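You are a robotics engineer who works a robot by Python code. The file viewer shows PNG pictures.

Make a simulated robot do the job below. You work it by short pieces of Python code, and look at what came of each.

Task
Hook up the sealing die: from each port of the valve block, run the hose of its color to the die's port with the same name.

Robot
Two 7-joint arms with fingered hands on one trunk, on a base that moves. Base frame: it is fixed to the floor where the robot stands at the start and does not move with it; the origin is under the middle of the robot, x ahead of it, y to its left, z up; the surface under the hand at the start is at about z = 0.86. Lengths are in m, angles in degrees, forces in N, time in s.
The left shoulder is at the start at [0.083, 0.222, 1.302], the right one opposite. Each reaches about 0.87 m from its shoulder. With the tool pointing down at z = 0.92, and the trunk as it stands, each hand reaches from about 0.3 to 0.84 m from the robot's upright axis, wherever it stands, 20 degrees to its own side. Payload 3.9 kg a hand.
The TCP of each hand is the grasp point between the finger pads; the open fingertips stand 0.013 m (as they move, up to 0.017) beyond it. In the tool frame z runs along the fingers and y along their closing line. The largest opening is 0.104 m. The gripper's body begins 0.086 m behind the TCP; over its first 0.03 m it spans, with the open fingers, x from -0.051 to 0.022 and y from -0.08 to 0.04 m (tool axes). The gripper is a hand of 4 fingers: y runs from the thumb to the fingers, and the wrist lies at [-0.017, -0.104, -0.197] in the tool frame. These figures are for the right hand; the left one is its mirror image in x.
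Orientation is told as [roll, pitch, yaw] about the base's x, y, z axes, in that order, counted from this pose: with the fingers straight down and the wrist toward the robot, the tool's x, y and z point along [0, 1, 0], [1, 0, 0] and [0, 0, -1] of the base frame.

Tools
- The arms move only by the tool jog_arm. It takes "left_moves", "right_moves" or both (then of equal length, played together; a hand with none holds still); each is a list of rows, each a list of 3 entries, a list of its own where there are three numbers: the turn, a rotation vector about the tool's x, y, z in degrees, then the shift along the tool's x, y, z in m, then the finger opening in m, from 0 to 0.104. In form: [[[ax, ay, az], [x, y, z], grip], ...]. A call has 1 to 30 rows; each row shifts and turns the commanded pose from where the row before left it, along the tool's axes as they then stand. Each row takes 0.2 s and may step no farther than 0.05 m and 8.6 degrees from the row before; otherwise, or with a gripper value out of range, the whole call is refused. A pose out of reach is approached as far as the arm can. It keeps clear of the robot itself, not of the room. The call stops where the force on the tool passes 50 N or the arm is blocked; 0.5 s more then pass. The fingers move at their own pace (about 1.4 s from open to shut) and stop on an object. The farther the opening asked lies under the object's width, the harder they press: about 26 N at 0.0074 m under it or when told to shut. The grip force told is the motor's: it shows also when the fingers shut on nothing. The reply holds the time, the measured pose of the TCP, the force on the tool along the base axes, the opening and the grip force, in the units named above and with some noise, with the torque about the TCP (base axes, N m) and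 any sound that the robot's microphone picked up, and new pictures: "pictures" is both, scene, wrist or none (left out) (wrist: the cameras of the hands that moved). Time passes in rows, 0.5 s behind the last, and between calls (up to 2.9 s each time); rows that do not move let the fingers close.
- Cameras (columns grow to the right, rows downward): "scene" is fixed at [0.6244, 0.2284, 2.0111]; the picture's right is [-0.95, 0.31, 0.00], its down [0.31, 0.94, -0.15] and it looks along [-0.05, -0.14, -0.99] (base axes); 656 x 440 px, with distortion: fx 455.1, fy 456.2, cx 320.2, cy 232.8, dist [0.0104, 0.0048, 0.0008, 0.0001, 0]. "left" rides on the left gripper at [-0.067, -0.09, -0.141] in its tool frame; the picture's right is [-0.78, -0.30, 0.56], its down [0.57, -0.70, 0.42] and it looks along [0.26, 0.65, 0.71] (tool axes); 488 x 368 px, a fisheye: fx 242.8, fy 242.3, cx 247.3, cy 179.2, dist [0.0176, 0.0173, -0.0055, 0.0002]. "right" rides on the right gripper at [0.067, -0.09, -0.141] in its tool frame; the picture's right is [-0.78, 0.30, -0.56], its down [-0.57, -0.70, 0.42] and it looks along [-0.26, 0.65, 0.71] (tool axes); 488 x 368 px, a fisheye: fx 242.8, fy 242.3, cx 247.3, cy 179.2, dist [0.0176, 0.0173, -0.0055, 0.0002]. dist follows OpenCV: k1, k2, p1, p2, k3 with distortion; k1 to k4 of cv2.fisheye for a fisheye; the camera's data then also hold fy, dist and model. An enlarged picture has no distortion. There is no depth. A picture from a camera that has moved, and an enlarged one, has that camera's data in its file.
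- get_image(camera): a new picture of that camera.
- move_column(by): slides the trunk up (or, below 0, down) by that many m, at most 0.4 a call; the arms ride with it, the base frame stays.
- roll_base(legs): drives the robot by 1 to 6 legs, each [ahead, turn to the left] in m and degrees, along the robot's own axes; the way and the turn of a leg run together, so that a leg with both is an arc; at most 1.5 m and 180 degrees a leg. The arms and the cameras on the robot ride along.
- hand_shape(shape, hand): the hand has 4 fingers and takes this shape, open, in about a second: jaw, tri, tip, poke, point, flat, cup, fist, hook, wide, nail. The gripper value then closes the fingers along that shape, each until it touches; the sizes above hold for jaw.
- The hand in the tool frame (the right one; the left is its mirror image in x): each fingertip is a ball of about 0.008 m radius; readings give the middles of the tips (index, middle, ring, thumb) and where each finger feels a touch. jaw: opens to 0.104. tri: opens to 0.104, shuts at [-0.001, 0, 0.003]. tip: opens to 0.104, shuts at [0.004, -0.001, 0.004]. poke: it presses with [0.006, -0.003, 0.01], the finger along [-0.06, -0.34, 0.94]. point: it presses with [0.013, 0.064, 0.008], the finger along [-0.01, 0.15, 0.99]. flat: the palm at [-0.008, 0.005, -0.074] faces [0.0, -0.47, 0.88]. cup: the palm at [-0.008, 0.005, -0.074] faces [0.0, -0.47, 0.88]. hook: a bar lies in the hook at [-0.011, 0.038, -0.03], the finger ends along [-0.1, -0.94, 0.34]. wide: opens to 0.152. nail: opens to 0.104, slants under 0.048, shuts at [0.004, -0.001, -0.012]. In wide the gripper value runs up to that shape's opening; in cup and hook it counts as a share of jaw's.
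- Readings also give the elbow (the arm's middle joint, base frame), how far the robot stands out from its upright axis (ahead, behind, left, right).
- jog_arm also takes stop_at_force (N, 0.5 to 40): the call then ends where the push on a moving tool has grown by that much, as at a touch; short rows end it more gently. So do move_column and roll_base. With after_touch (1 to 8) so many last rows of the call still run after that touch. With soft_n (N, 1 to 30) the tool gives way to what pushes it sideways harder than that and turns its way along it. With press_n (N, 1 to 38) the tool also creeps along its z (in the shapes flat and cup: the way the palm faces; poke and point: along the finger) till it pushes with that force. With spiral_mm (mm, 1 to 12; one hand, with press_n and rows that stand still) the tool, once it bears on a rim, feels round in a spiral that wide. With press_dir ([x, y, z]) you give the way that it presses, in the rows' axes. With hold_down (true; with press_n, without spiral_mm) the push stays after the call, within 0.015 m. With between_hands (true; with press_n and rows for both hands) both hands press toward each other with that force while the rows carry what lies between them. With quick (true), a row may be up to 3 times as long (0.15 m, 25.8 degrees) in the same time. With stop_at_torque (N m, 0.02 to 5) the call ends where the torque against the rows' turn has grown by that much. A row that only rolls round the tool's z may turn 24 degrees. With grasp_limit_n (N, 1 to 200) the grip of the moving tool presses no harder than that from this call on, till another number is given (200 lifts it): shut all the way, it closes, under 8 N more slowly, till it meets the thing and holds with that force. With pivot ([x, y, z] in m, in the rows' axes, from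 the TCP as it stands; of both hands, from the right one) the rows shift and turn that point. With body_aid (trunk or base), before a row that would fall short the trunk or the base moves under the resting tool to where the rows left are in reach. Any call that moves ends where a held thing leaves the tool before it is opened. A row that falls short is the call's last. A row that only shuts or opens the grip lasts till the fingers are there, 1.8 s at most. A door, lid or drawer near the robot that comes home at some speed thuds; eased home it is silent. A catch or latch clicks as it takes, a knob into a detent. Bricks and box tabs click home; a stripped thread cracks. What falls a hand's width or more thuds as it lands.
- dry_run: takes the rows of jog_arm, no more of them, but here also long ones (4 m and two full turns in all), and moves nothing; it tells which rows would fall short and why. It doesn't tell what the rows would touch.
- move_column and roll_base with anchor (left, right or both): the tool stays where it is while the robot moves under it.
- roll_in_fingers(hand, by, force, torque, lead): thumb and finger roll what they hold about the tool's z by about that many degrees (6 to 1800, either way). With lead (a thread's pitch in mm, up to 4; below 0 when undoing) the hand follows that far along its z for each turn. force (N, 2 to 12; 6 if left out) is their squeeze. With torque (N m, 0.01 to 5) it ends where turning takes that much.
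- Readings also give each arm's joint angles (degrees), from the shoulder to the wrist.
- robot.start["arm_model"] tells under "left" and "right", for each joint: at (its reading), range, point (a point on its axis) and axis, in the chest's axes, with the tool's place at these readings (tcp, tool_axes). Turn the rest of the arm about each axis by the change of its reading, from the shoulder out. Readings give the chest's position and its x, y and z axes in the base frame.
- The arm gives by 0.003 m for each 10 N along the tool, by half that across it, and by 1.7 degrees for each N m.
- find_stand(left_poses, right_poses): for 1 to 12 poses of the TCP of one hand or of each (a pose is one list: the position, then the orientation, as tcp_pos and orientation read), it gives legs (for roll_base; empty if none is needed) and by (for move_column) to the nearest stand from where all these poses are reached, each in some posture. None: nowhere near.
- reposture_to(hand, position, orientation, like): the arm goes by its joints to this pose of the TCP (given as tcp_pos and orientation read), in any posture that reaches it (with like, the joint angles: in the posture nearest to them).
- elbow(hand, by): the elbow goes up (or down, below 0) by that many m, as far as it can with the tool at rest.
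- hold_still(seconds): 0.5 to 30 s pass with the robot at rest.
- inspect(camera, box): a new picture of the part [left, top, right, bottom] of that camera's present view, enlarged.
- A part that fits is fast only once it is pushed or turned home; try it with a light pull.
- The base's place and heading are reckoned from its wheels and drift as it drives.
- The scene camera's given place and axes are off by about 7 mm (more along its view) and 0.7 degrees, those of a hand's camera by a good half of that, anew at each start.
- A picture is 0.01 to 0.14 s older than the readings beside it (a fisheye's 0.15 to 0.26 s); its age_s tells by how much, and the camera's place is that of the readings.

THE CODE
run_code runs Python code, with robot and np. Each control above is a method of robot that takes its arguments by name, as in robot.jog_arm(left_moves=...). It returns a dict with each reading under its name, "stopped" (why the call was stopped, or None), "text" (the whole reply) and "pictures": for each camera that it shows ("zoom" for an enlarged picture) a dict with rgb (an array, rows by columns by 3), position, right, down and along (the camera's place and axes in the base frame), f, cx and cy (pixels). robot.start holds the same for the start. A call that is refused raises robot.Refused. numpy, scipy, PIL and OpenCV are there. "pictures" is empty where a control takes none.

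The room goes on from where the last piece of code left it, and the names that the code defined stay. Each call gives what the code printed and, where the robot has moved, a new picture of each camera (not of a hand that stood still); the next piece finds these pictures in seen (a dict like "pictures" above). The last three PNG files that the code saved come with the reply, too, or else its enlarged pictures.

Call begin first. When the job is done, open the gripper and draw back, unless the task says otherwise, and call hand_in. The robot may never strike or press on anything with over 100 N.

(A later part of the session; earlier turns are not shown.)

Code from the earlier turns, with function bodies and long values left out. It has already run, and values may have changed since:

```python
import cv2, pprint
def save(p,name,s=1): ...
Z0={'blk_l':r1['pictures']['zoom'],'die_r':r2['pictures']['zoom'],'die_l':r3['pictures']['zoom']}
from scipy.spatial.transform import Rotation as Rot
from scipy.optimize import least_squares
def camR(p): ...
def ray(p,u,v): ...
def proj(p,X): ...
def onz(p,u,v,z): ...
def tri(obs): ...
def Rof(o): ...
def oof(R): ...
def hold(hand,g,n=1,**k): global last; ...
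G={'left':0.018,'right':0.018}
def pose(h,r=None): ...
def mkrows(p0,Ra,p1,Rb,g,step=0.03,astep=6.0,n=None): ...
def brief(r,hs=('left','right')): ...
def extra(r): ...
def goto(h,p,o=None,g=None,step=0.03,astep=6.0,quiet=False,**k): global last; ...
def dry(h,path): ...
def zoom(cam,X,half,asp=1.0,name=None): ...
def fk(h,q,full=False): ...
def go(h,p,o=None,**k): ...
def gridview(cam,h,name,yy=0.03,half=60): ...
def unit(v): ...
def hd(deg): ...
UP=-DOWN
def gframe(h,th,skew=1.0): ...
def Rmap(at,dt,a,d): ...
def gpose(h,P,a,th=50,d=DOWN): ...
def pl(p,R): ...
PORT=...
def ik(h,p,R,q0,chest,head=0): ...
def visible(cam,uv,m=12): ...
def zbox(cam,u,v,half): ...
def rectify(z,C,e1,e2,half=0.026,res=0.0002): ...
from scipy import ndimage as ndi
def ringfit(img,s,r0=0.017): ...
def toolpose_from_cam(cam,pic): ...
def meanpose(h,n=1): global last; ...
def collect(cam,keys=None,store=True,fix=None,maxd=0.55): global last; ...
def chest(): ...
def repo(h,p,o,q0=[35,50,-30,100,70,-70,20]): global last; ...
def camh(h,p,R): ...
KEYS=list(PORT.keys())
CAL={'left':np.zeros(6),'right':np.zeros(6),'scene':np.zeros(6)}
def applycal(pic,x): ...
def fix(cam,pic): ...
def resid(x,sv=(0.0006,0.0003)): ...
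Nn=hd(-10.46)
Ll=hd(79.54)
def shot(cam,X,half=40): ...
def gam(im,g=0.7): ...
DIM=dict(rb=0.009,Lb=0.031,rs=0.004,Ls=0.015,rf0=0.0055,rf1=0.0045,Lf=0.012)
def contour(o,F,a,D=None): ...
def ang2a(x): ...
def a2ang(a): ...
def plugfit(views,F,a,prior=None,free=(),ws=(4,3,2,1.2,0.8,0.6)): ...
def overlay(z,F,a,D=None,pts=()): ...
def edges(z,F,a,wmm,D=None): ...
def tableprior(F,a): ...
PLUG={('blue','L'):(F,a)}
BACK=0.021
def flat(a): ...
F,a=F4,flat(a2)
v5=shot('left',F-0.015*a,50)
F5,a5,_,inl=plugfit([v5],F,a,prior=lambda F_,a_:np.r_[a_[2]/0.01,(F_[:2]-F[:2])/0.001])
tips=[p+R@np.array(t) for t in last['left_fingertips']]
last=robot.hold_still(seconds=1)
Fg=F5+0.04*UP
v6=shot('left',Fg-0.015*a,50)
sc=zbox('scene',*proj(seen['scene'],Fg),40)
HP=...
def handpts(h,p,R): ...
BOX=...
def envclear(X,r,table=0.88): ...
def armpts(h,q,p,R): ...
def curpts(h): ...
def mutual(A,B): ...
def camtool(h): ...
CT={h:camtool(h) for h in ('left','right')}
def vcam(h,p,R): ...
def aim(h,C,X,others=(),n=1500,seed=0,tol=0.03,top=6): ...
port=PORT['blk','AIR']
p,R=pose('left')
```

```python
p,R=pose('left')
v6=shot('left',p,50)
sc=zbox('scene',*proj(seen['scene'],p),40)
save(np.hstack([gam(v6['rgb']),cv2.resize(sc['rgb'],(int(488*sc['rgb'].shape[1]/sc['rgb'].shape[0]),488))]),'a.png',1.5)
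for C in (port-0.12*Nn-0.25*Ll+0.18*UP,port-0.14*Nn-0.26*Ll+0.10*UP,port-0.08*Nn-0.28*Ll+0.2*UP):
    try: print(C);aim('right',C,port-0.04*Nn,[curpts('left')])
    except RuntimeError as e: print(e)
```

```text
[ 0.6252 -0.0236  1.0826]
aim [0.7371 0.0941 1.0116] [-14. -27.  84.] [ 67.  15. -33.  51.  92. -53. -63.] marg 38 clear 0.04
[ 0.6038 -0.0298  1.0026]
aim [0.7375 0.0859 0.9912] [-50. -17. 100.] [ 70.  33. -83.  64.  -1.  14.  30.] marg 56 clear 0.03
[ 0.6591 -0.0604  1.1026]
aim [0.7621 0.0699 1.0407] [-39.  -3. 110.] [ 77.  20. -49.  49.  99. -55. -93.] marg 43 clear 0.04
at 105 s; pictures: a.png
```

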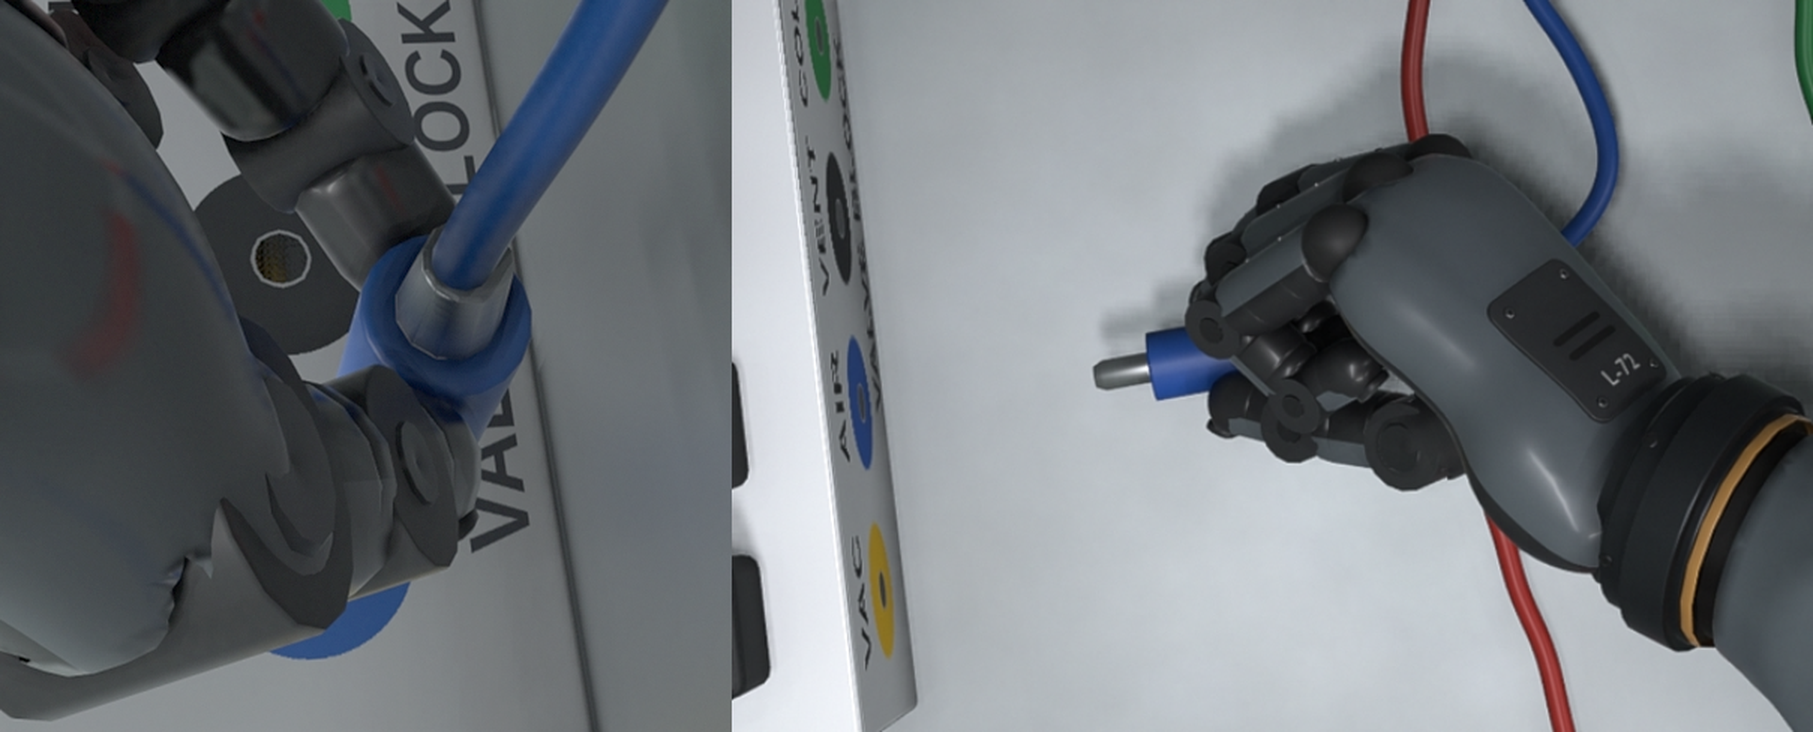

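```python
pv,Rv=aim('right',port-0.13*Nn-0.32*Ll+0.17*UP,port-0.04*Nn,[curpts('left')],tol=0.045)
go('right',pv,Rv)
# scene calibration
sobs=[];tl=[]
for it in range(2):
    sobs=[];tl=[]
    for k,C in PORT.items():
        z0=zbox('scene',*proj(fix('scene',seen['scene']),C),36);z=fix('scene',z0)
        if it==0: tl.append(z0)
    if it==0: break
save(np.hstack([gam(rectify(z,PORT[k],-Ll,-Nn,half=0.03,res=0.0003)[0]) for z,k in zip(tl,PORT)]),'a.png')
last=robot.hold_still(seconds=0.5)
vr=shot('right',port-0.05*Nn,45);save(gam(vr['rgb']),'b.png',1.6)
```

```text
aim [0.7416 0.0144 1.0394] [-59.  13. 100.] [ 65.  40. -62.  89.  57. -36. -60.] marg 55 clear 0.046
right [0.7429 0.0137 1.038 ] [-58.6, 12.7, 100.6] F [0.6, -0.6, -0.7] w 0.0176 gf 0.1 q [94.1, 45.8, -105.8, 87.9, 48.6, -8.2, -21.4]
['left_touch: [[-0.007, 0.0074, 0.0039], -, -, [-0.0027, -0.0098, 0.0043]]', "right joints allow a turn about the tool's z of: [70.0, -20.0]"]
at 110 s; pictures: scene, right, b.png
```

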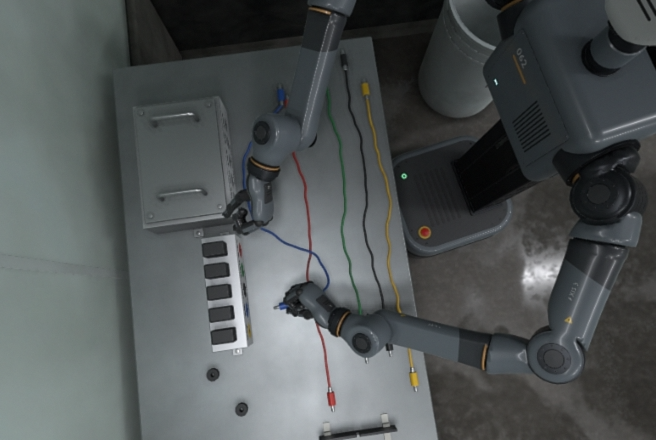

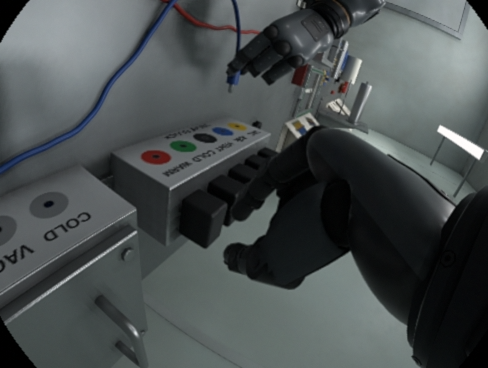

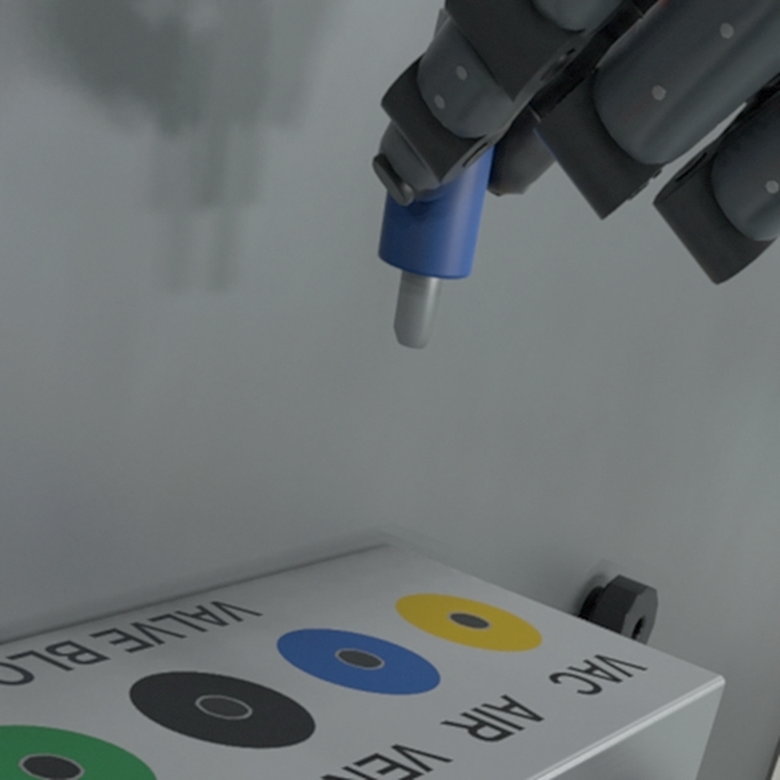

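```python
RR=0.0168
def ringpts(C,r=RR,n=36):
    an=np.linspace(0,2*np.pi,n,endpoint=False);e=np.outer(np.cos(an),Ll)+np.outer(np.sin(an),UP);t=-np.outer(np.sin(an),Ll)+np.outer(np.cos(an),UP)
    return C+r*e,C+r*e+0.0002*t
def ringedges(z,keys,wpx):
    if 'sm' not in z: z['sm']=ndi.gaussian_filter(np.sqrt(z['rgb'].astype(float))*16,(1.2,1.2,0))
    P=np.vstack([ringpts(PORT[k])[0] for k in keys]);Q=np.vstack([ringpts(PORT[k])[1] for k in keys])
    p=proj(z,P);t=proj(z,Q)-p;t/=np.linalg.norm(t,axis=1,keepdims=True);n=np.c_[t[:,1],-t[:,0]]
    ts=np.arange(-wpx,wpx+0.01,0.5);xs=p[:,:1]+n[:,:1]*ts;ys=p[:,1:]+n[:,1:]*ts
    pr=np.stack([ndi.map_coordinates(z['sm'][...,c],[ys,xs],order=1,mode='nearest') for c in range(3)],-1)
    g=np.gradient(pr,axis=1)*2;gm=g.mean(2,keepdims=True);d=np.sqrt(gm[...,0]**2+((g-gm)**2).sum(2)*2)
    k=(d*np.exp(-(ts/wpx)**2*0.7)).argmax(1);st=d[np.arange(len(k)),k];H,W=z['rgb'].shape[:2]
    ok=(p[:,0]>3)&(p[:,0]<W-3)&(p[:,1]>3)&(p[:,1]<H-3)&(st>0.8)&(k>0)&(k<len(ts)-1)
    return P,p+n*ts[k][:,None],n,np.minimum(st/3,1)*ok
def ringalign(z,keys,ws=(12,8,5,3,3),x0=None):
    x=np.zeros(6) if x0 is None else x0.copy()
    if 'sm' not in z: z['sm']=ndi.gaussian_filter(np.sqrt(z['rgb'].astype(float))*16,(1.2,1.2,0))
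    for w in ws:
        P,e,n,wt=ringedges(applycal(z,x),keys,w)
        def f(x):
            r=((proj(applycal(z,x),P)-e)*n).sum(1)*wt/(0.25*w);return np.r_[np.sign(r)*np.sqrt(np.log1p(r*r)),x[:3]/0.002,x[3:]/0.001]
        x=least_squares(f,x,x_scale=0.001,max_nfev=15).x
    z2=applycal(z,x);P,e,n,wt=ringedges(z2,keys,3);r=((proj(z2,P)-e)*n).sum(1)
    C=PORT[keys[0]];sh=(proj(z2,C)-proj(z,C))*np.linalg.norm(C-z['position'])/z['f']*1000
    return z2,int(np.sum((abs(r)<1.2)&(wt>0.3))),sh
def drawrings(im,z,keys):
    for k in keys:
        for u,v in proj(z,ringpts(PORT[k])[0]): cv2.circle(im,(int(round(u)),int(round(v))),1,(0,255,255),-1)
    return im
BK=[k for k in KEYS if k[0]=='blk'];DK=[k for k in KEYS if k[0]=='die']
vr2,n_,sh=ringalign(vr,[('blk','AIR'),('blk','VENT'),('blk','VAC')]);print(n_,sh)
s1=zbox('scene',*proj(seen['scene'],PORT['blk','VENT']-0.03*Nn),52);s2=zbox('scene',*proj(seen['scene'],PORT['die','WARM']-0.03*Nn),52)
save(np.hstack([drawrings(gam(s1['rgb']),s1,BK),drawrings(gam(s2['rgb']),s2,DK)]),'a.png',1.5)
save(drawrings(gam(vr2['rgb']),vr2,BK),'b.png',1.5);print(s1['rgb'].shape,s1['f'])
```

```text
108 [ 0.5022 -1.1429]
(444, 656, 3) 1948.1
at 110 s; pictures: a.png, b.png
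```

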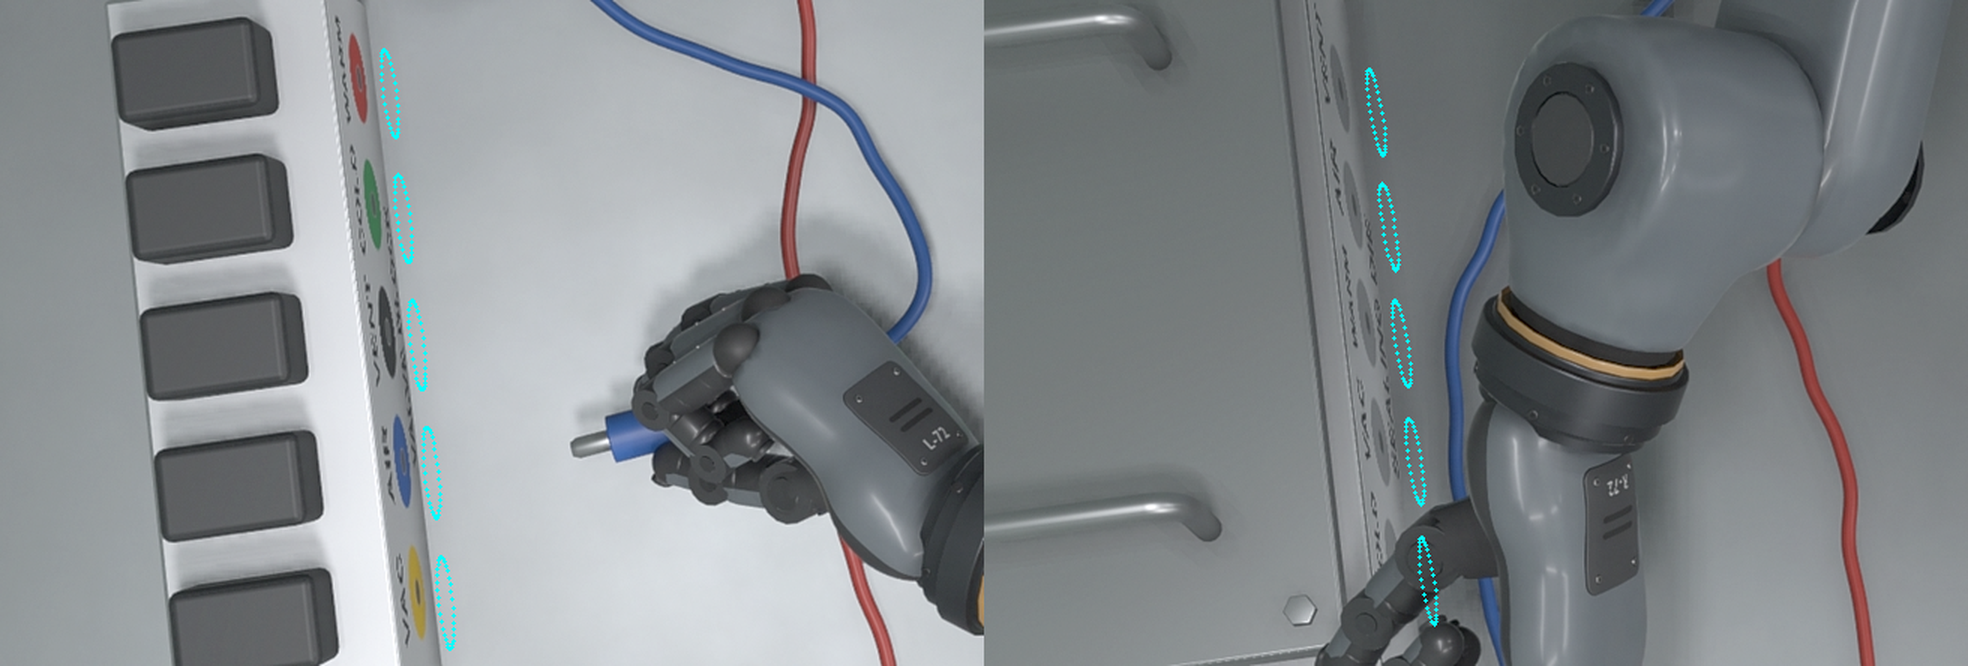

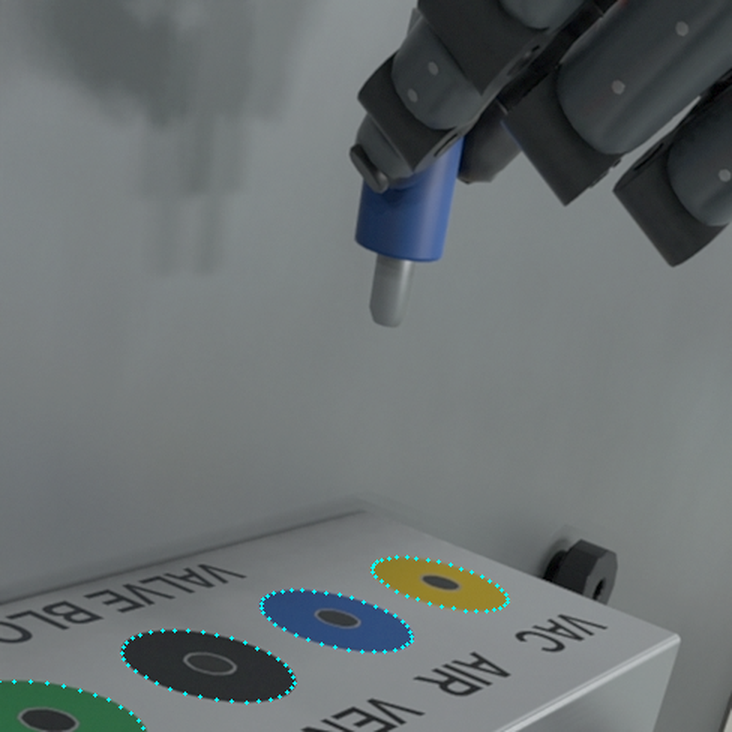

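```python
pts=[(s1,PORT['blk',n],np.array(uv)/1.5) for n,uv in zip(['WARM','COLD','VENT','AIR','VAC'],[(358,78),(372,204),(387,333),(402,462),(418,594)])]
pts+=[(s2,PORT['die',n],(np.array(uv)-[984,0])/1.5) for n,uv in zip(['VENT','AIR','WARM','VAC'],[(1340,88),(1354,205),(1367,323),(1381,442)])]
Fb,ab=PLUG['blue','L'];Fb=Fb+[0,0,0.0005]
pts+=[(Z0['sa'],Fb,np.array([135,293.5])),(Z0['sa'],Fb-0.0305*ab,np.array([130.5,248]))]
f=lambda x:np.r_[np.ravel([(proj(applycal(z,x),X)-uv)/0.7 for z,X,uv in pts]),x[:3]/0.012,x[3:]/0.008]
so=least_squares(f,np.zeros(6),x_scale=0.001);CAL['scene']=so.x;print(np.degrees(so.x[:3]),so.x[3:],so.fun.round(1))
def near(key,n=3):
    return sorted([k for k in KEYS if k[0]==key[0]],key=lambda k:np.linalg.norm(PORT[k]-PORT[key]))[:n]
def scshot(X,half=36):
    u,v=proj(fix('scene',robot.start['pictures']['scene']),X)
    return fix('scene',robot.inspect(camera='scene',box=[int(np.clip(u-half*1.48,0,656-2.96*half)),int(np.clip(v-half,0,440-2*half)),int(np.clip(u-half*1.48,0,656-2.96*half))+int(2.96*half),int(np.clip(v-half,0,440-2*half))+2*half])['pictures']['zoom'])
vs=scshot(port-0.05*Nn);vs2,n_,sh=ringalign(vs,near(('blk','AIR')),ws=(5,3,3));print(n_,sh)
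p,R=pose('left');vl=shot('left',p,50)
Fg=p+R@gframe('left',50)[2]+BACK*Nn
F,a,_,inl=plugfit([vs2,vr2],Fg,Nn,ws=(6,4,3,2,1.2,0.8));print(F,a,inl)
F,a,_,inl=plugfit([vs2,vr2,vl],F,a,ws=(2,1.2,0.8));print(F,a,inl,np.degrees(a2ang(a)))
def crop(im,z,X,half=150):
    u,v=proj(z,X);M=np.float32([[1,0,half-u],[0,1,half-v]]);return cv2.warpAffine(im,M,(2*half,2*half))
save(np.hstack([crop(overlay(z,F,a),z,F-0.005*a,hh) if hh==200 else cv2.resize(crop(overlay(z,F,a),z,F,hh),(400,400)) for z,hh in ((vs2,100),(vr2,130),(vl,200))]),'a.png',1.4)
```

```text
[-0.5909  0.3278  0.2577] [ 0.0036 -0.0048  0.0102] [ 0.8  0.6  1.3  0.6  1.  -0.7  0.9 -0.8  0.  -1.8 -0.3  0.2 -0.9 -0.1 -0.5 -0.1 -0.4  0.1 -0.3  0.8 -2.   1.6 -0.9  0.5  0.4  0.5 -0.6  1.3]
108 [-0.4955 -0.2719]
[0.7133 0.2174 0.8975] [ 0.9986 -0.0354 -0.0382] [0.47, 0.44]
[0.7134 0.2175 0.8978] [ 0.9991 -0.0415 -0.0054] [0.48, 0.42, 0.55] [-2.3809 -0.3088]
at 110 s; pictures: a.png
```

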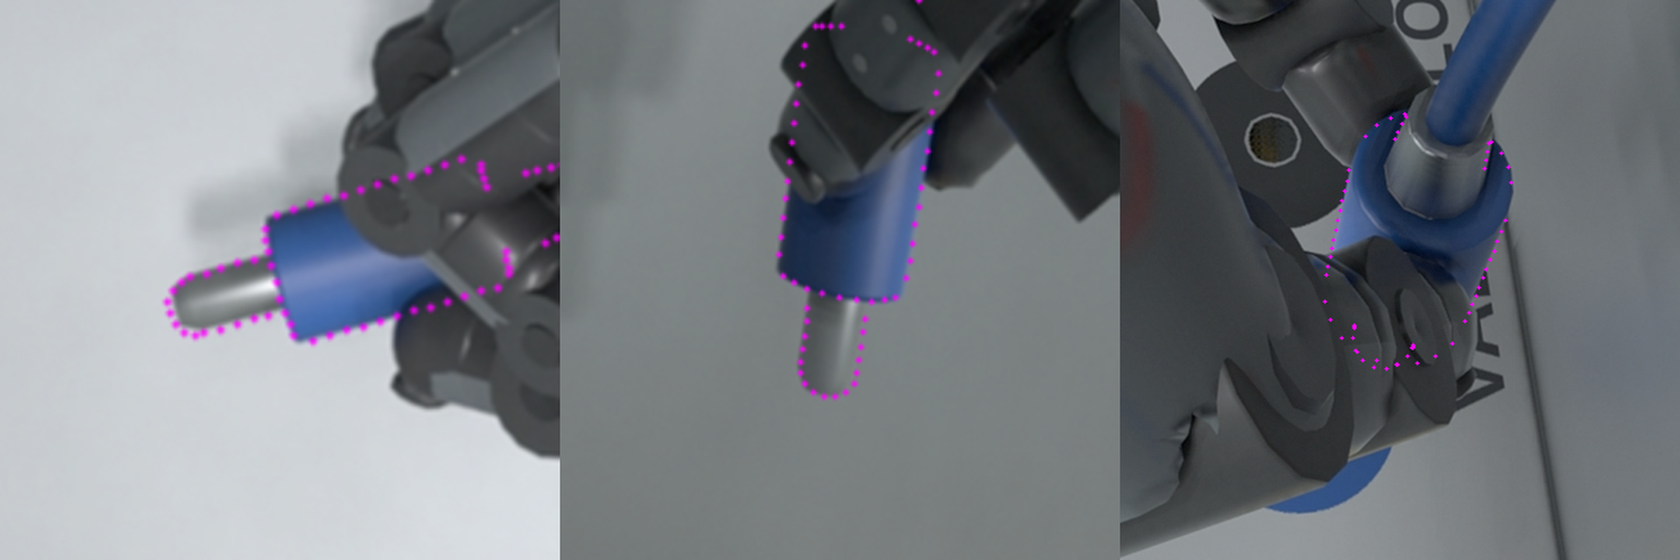

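```python
INH={}
def setinh(h,F,a):
    p,R=pose(h);INH[h]=(R.T@(F-p),R.T@a)
def getinh(h):
    p,R=pose(h);return p+R@INH[h][0],R@INH[h][1]
def rot_between(a,b):
    c=np.cross(a,b);s=np.linalg.norm(c)
    return np.eye(3) if s<1e-9 else Rot.from_rotvec(c/s*np.arctan2(s,a@b)).as_matrix()
def plugto(h,Ft,at=None,gain=1.0,**k):
    p,R=pose(h);F,a=getinh(h)
    Q=np.eye(3) if at is None else Rot.from_rotvec(gain*Rot.from_matrix(rot_between(a,at)).as_rotvec()).as_matrix()
    R2=Q@R;return goto(h,Ft-R2@INH[h][0],R2,**k)
def other(h): return 'right' if h=='left' else 'left'
def measure(h,key,use_other=True,ws=(4,3,2,1.2,0.8),name='a.png',F0=None,use_scene=True):
    global last
    last=robot.hold_still(seconds=0.5)
    F,a=F0 if F0 else getinh(h);port=PORT[key];X=(F+port)/2 if np.linalg.norm(F-port)<0.09 else F;views=[];info=[]
    if use_scene:
        z,n_,sh=ringalign(scshot(X),near(key),ws=(5,3,3));views.append(z);info.append((n_,sh.round(1)))
    if use_other:
        z,n_,sh=ringalign(shot(other(h),X,45),near(key));views.append(z);info.append((n_,sh.round(1)))
    z=shot(h,pose(h)[0],50);views.append(z)
    F0_,a0_=F,a
    pr=lambda F,a:np.r_[(F-F0_)/0.005,(a-a0_)/0.15]
    F,a,_,inl=plugfit(views,F,a,ws=ws,prior=pr);setinh(h,F,a)
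    T=F+DIM['Ls']*a-port
    print('rings',info,'inl',inl)
    print('tip n %.1f l %.1f z %.1f mm | face n %.1f | yaw %.1f pitch %.1f'%(T@Nn*1e3,T@Ll*1e3,T[2]*1e3,(F-port)@Nn*1e3,np.degrees(np.arcsin(a@Ll)),np.degrees(np.arcsin(a[2]))),'gf',last[h+'_grip_force'],'w',last[h+'_width'])
    ims=[]
    for z in views:
        hh=int(z['f']/np.linalg.norm(F-z['position'])*0.034);im=overlay(z,F,a,pts=[port])
        ims.append(cv2.resize(crop(im,z,F-0.004*a,hh),(480,480),interpolation=cv2.INTER_CUBIC))
    if name: save(np.hstack(ims),name)
    return F,a,views
setinh('left',F,a);key=('blk','AIR')
plugto('left',port-0.024*Nn,Nn,step=0.012,stop_at_force=4)
F,a,V=measure('left',key)
```

```text
left [0.7449 0.2092 0.9124] [49.9, -10.9, -93.2] F [-0.4, 0.9, 0.0] w 0.0157 gf 11.8 q [59.6, 57.3, -88.3, 65.0, 13.9, 30.2, 9.3]
['left_touch: [[-0.0067, 0.0074, 0.0042], -, -, [-0.0025, -0.0093, 0.0044]]', "left joints allow a turn about the tool's z of: [240.0, -90.0]"]
rings [(108, array([-0.5, -0.3])), (108, array([ 0.3, -1. ]))] inl [0.41, 0.48, 0.59]
tip n -8.0 l 1.3 z 0.4 mm | face n -24.0 | yaw 0.4 pitch 0.1 gf 12.0 w 0.0157
at 113 s; pictures: scene, left, a.png
```

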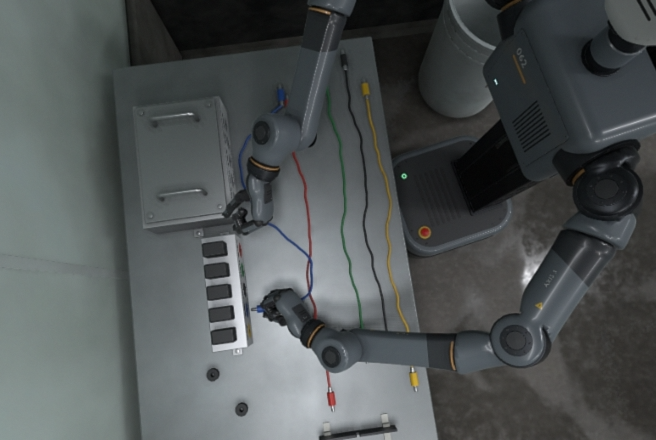

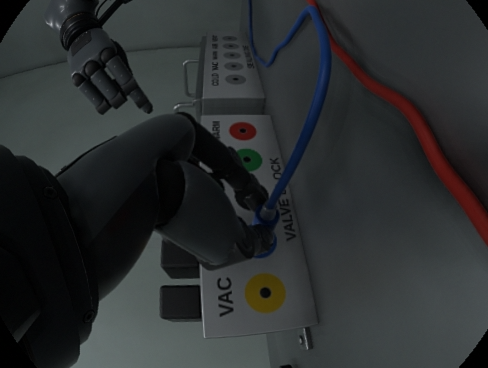

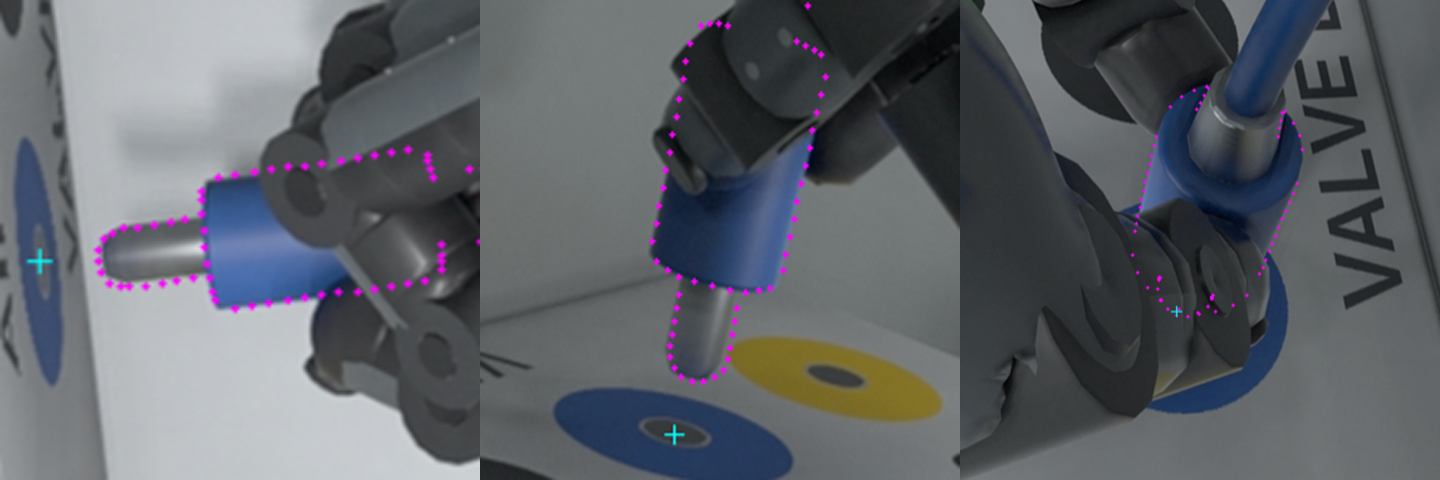

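```python
def rel(h,d,step=0.01,**k):
    return goto(h,pose(h)[0]+np.array(d),None,step=step,**k)
def align(h,key,gap,step=0.004):
    F,a=getinh(h);T=F+DIM['Ls']*a-PORT[key]
    return rel(h,-T-gap*Nn,step=step,stop_at_force=4,quiet=True)
def fn(h):
    f=np.array(last.get(h+'_mean force',last[h+'_ft_force']));return np.round([f@Nn,f@Ll,f[2]],1)
def state(h,key):
    F,a=getinh(h);d=F-PORT[key]
    print('face n %.1f l %.1f z %.1f'%(d@Nn*1e3,d@Ll*1e3,d[2]*1e3),'F(n,l,z)',fn(h),'gf',last[h+'_grip_force'],'w',last[h+'_width'],[e for e in extra(last) if 'joints allow' not in e and 'mean force' not in e])
align('left',key,0.002);F,a,V=measure('left',key,ws=(2,1.2,0.8))
T=F+DIM['Ls']*a-port
if np.hypot(T@Ll,T[2])<0.0009:
    rel('left',0.012*Nn,step=0.001,stop_at_force=6,quiet=True);state('left',key)
    F,a,V=measure('left',key,ws=(2,1.2,0.8),name='b.png')
```

```text
rings [(108, array([-0.5, -0.3])), (108, array([ 0.2, -0.8]))] inl [0.38, 0.42, 0.56]
tip n -1.7 l -1.2 z -0.0 mm | face n -17.7 | yaw -1.0 pitch 0.7 gf 11.4 w 0.0157
at 114 s; pictures: scene, left, a.png
```

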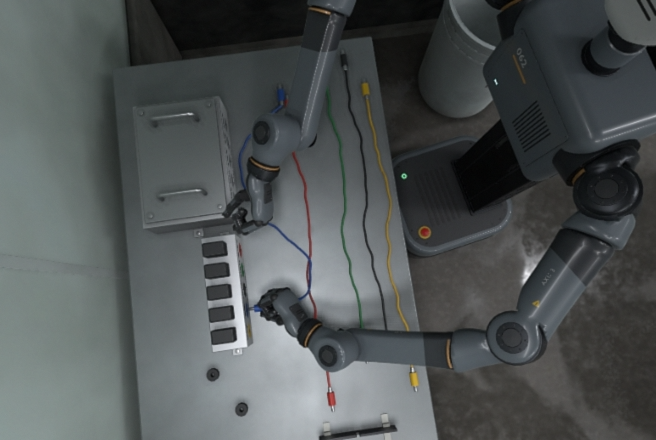

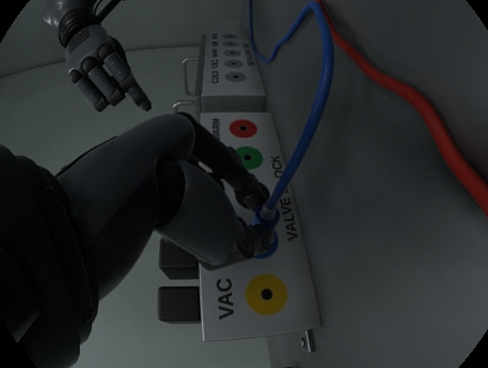

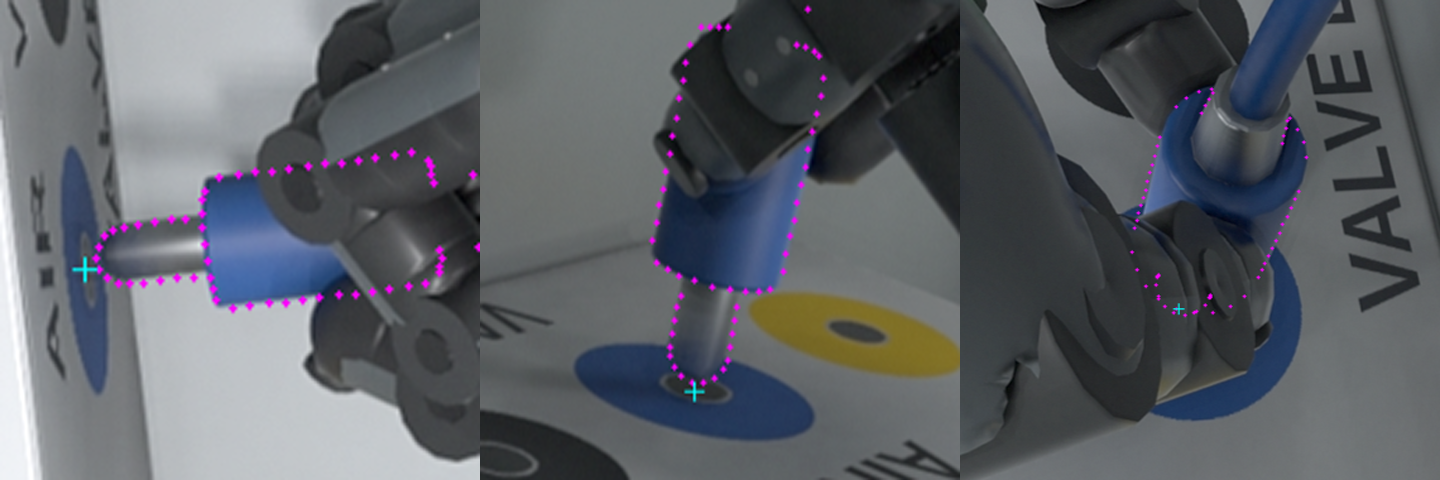

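```python
rel('left',0.0007*Ll+0.0005*Nn,quiet=True)
rel('left',0.012*Nn,step=0.001,stop_at_force=6,quiet=True);state('left',key)
F,a,V=measure('left',key,ws=(2,1.2,0.8))
```

```text
face n -7.6 l 0.1 z -1.3 F(n,l,z) [-4.3 -0.2  0.4] gf 26.3 w 0.012 ['left_touch: [[-0.0078, 0.0065, 0.0041], -, -, [-0.001, -0.009, 0.004]]']
rings [(107, array([-0.5, -0.3])), (99, array([-1. , -0.4]))] inl [0.47, 0.42, 0.47]
tip n 9.4 l 1.4 z 0.9 mm | face n -6.6 | yaw -0.7 pitch 3.2 gf 26.1 w 0.0119
at 118 s; pictures: scene, left, a.png
```

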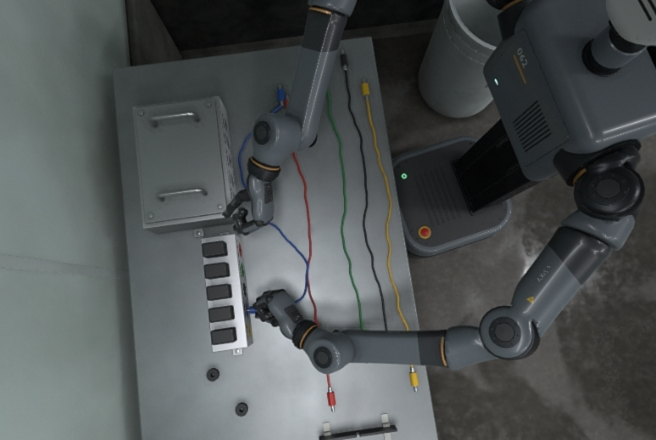

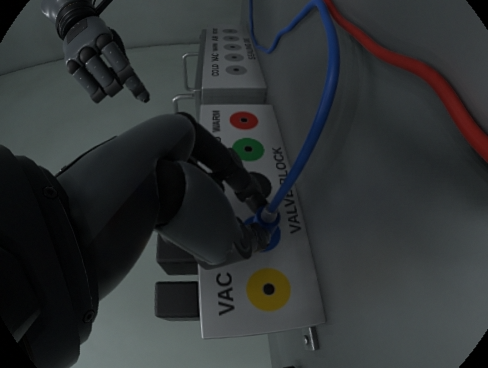

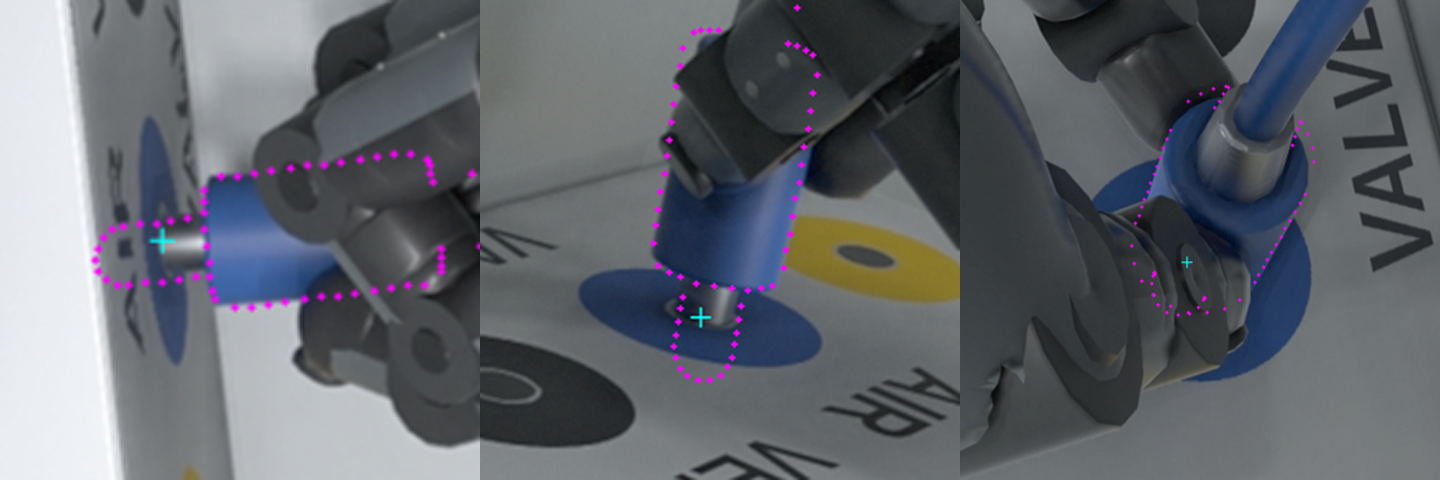

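```python
for i in range(5):
    rel('left',0.002*Nn,step=0.001,stop_at_force=10,quiet=True);state('left',key)
    if 'click' in last['text'] or fn('left')[0]<-18: break
F,a,V=measure('left',key,ws=(3,2,1.2,0.8))
```

```text
face n -6.1 l 1.6 z 0.4 F(n,l,z) [-8.8  0.8  1.5] gf 26.2 w 0.012 ['left_touch: [[-0.0079, 0.006, 0.0047], -, -, [-0.0003, -0.009, 0.0028]]']
face n -4.4 l 1.2 z 0.3 F(n,l,z) [-8.9  0.6  1. ] gf 25.5 w 0.0117 ['left_touch: [[-0.0084, 0.0056, 0.0036], -, -, [-0.002, -0.0082, 0.003]]']
face n -3.0 l 1.6 z -0.3 F(n,l,z) [-11.2   1.    1.5] gf 26.2 w 0.0117 ['left_touch: [[-0.0077, 0.006, 0.0045], -, -, [-0.002, -0.009, 0.0036]]']
face n -0.4 l 1.7 z 1.6 F(n,l,z) [-13.4   0.4   2.7] gf 26.0 w 0.0117 ['left_touch: [[-0.007, 0.0055, 0.0039], -, -, [-0.0032, -0.0093, 0.0043]]']
face n 2.0 l 0.9 z 0.8 F(n,l,z) [-10.9   0.4   1.5] gf 26.3 w 0.0117 ['left_touch: [[-0.0079, 0.0065, 0.0049], -, -, [-0.0037, -0.0087, 0.0034]]', 'heard: snap']
rings [(108, array([-0.5, -0.2])), (89, array([ 0.7, -0.7]))] inl [0.44, 0.56, 0.62]
tip n 17.4 l -0.0 z 0.3 mm | face n 1.4 | yaw -1.1 pitch 1.1 gf 26.2 w 0.0117
at 122 s; pictures: scene, left, a.png
```

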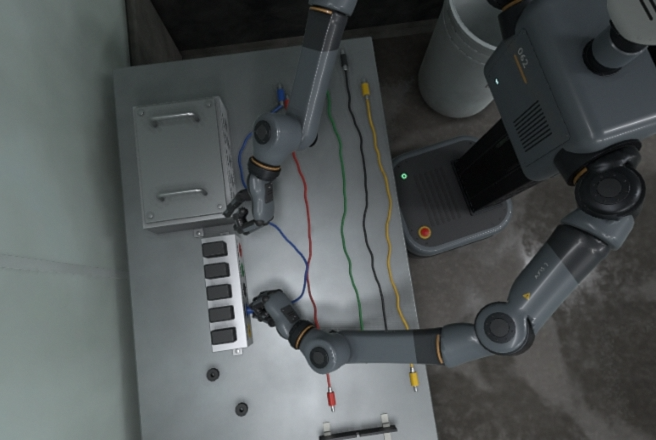

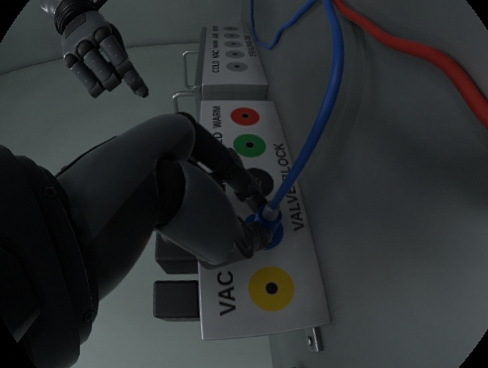

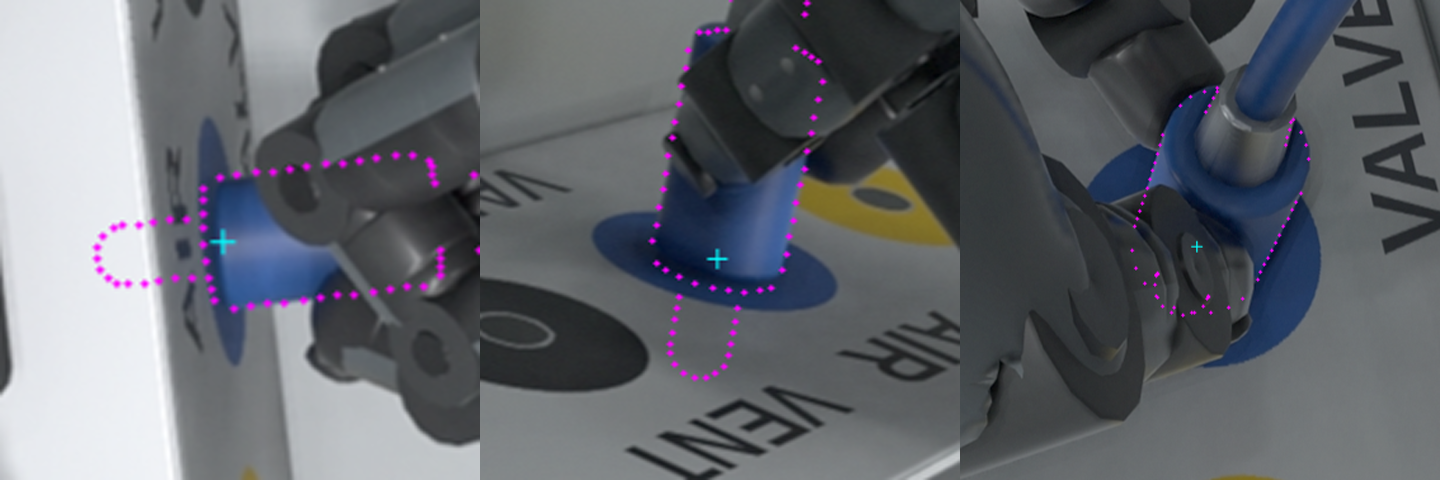

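```python
def still(h,s=0.5):
    global last
    last=robot.hold_still(seconds=s);return fn(h)
def pulltest(h,key,target=4.0):
    for i in range(12):
        rel(h,-0.001*Nn,step=0.001,quiet=True);f=still(h)
        print('  pull',i+1,f,'face %.1f'%((getinh(h)[0]-PORT[key])@Nn*1e3),[e for e in extra(last) if 'heard' in e])
        if f[0]>target: return True
    return False
print(still('left'))
ok=pulltest('left',key);print(ok)
F,a,V=measure('left',key,ws=(2,1.2,0.8),F0=(port.copy(),Nn))
```

```text
[-10.    0.2   2.1]
  pull 1 [-9.4  0.1  2.2] face 1.4 []
  pull 2 [-6.5  0.5  1.4] face 1.2 []
  pull 3 [-5.6 -0.2  2. ] face 1.2 []
  pull 4 [-3.7  0.5  2.6] face 1.1 []
  pull 5 [-0.6  0.2  2.7] face -0.1 []
  pull 6 [ 1.8 -0.4  3. ] face -0.3 []
  pull 7 [3.2 0.6 2.9] face -0.5 []
  pull 8 [6.2 0.6 2.9] face -1.0 []
True
rings [(105, array([-0.5, -0.2])), (89, array([-0.6, -1.8]))] inl [0.38, 0.52, 0.47]
tip n 15.4 l 0.0 z 0.9 mm | face n -0.6 | yaw 0.4 pitch 2.2 gf 25.8 w 0.0109
at 130 s; pictures: scene, a.png
```

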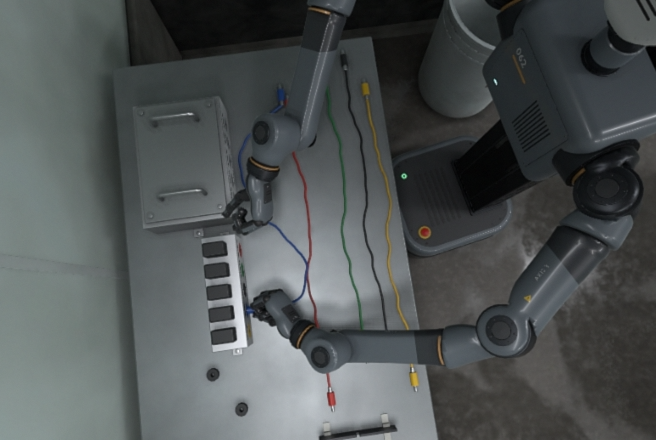

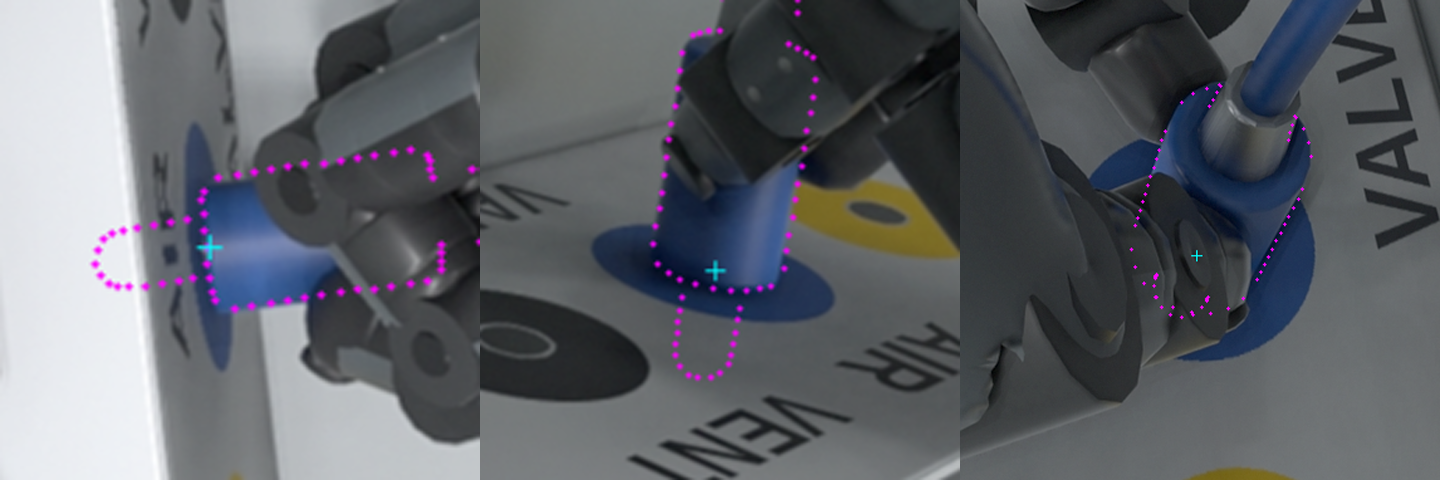

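```python
def release(h,key,g=0.036):
    for i in range(4):
        rel(h,0.002*Nn,step=0.002,quiet=True);f=still(h)
        if f[0]<-3: break
    print('before release',f)
    G[h]=g;hold(h,g,3);print('open',last[h+'_width'],fn(h),[e for e in extra(last) if 'touch' in e or 'heard' in e])
    rel(h,0.04*UP-0.012*Nn,step=0.008,stop_at_force=5,quiet=True);print(last['stopped'],[e for e in extra(last) if 'touch' in e or 'heard' in e])
    if not last['stopped']: rel(h,0.04*UP-0.05*Nn,step=0.02,quiet=True)
release('left',key)
last=robot.hold_still(seconds=1)
z=shot('right',port,45);s_=scshot(np.array([0.56,-0.3,0.868]));
save(np.hstack([gam(z['rgb']),gam(cv2.resize(s_['rgb'],(720,488)))]),'a.png',1.4)
```

```text
before release [-4.8  0.1  4.2]
open 0.0375 [-0.4  0.1  0.7] []
None []
at 140 s; pictures: scene, left, a.png
```

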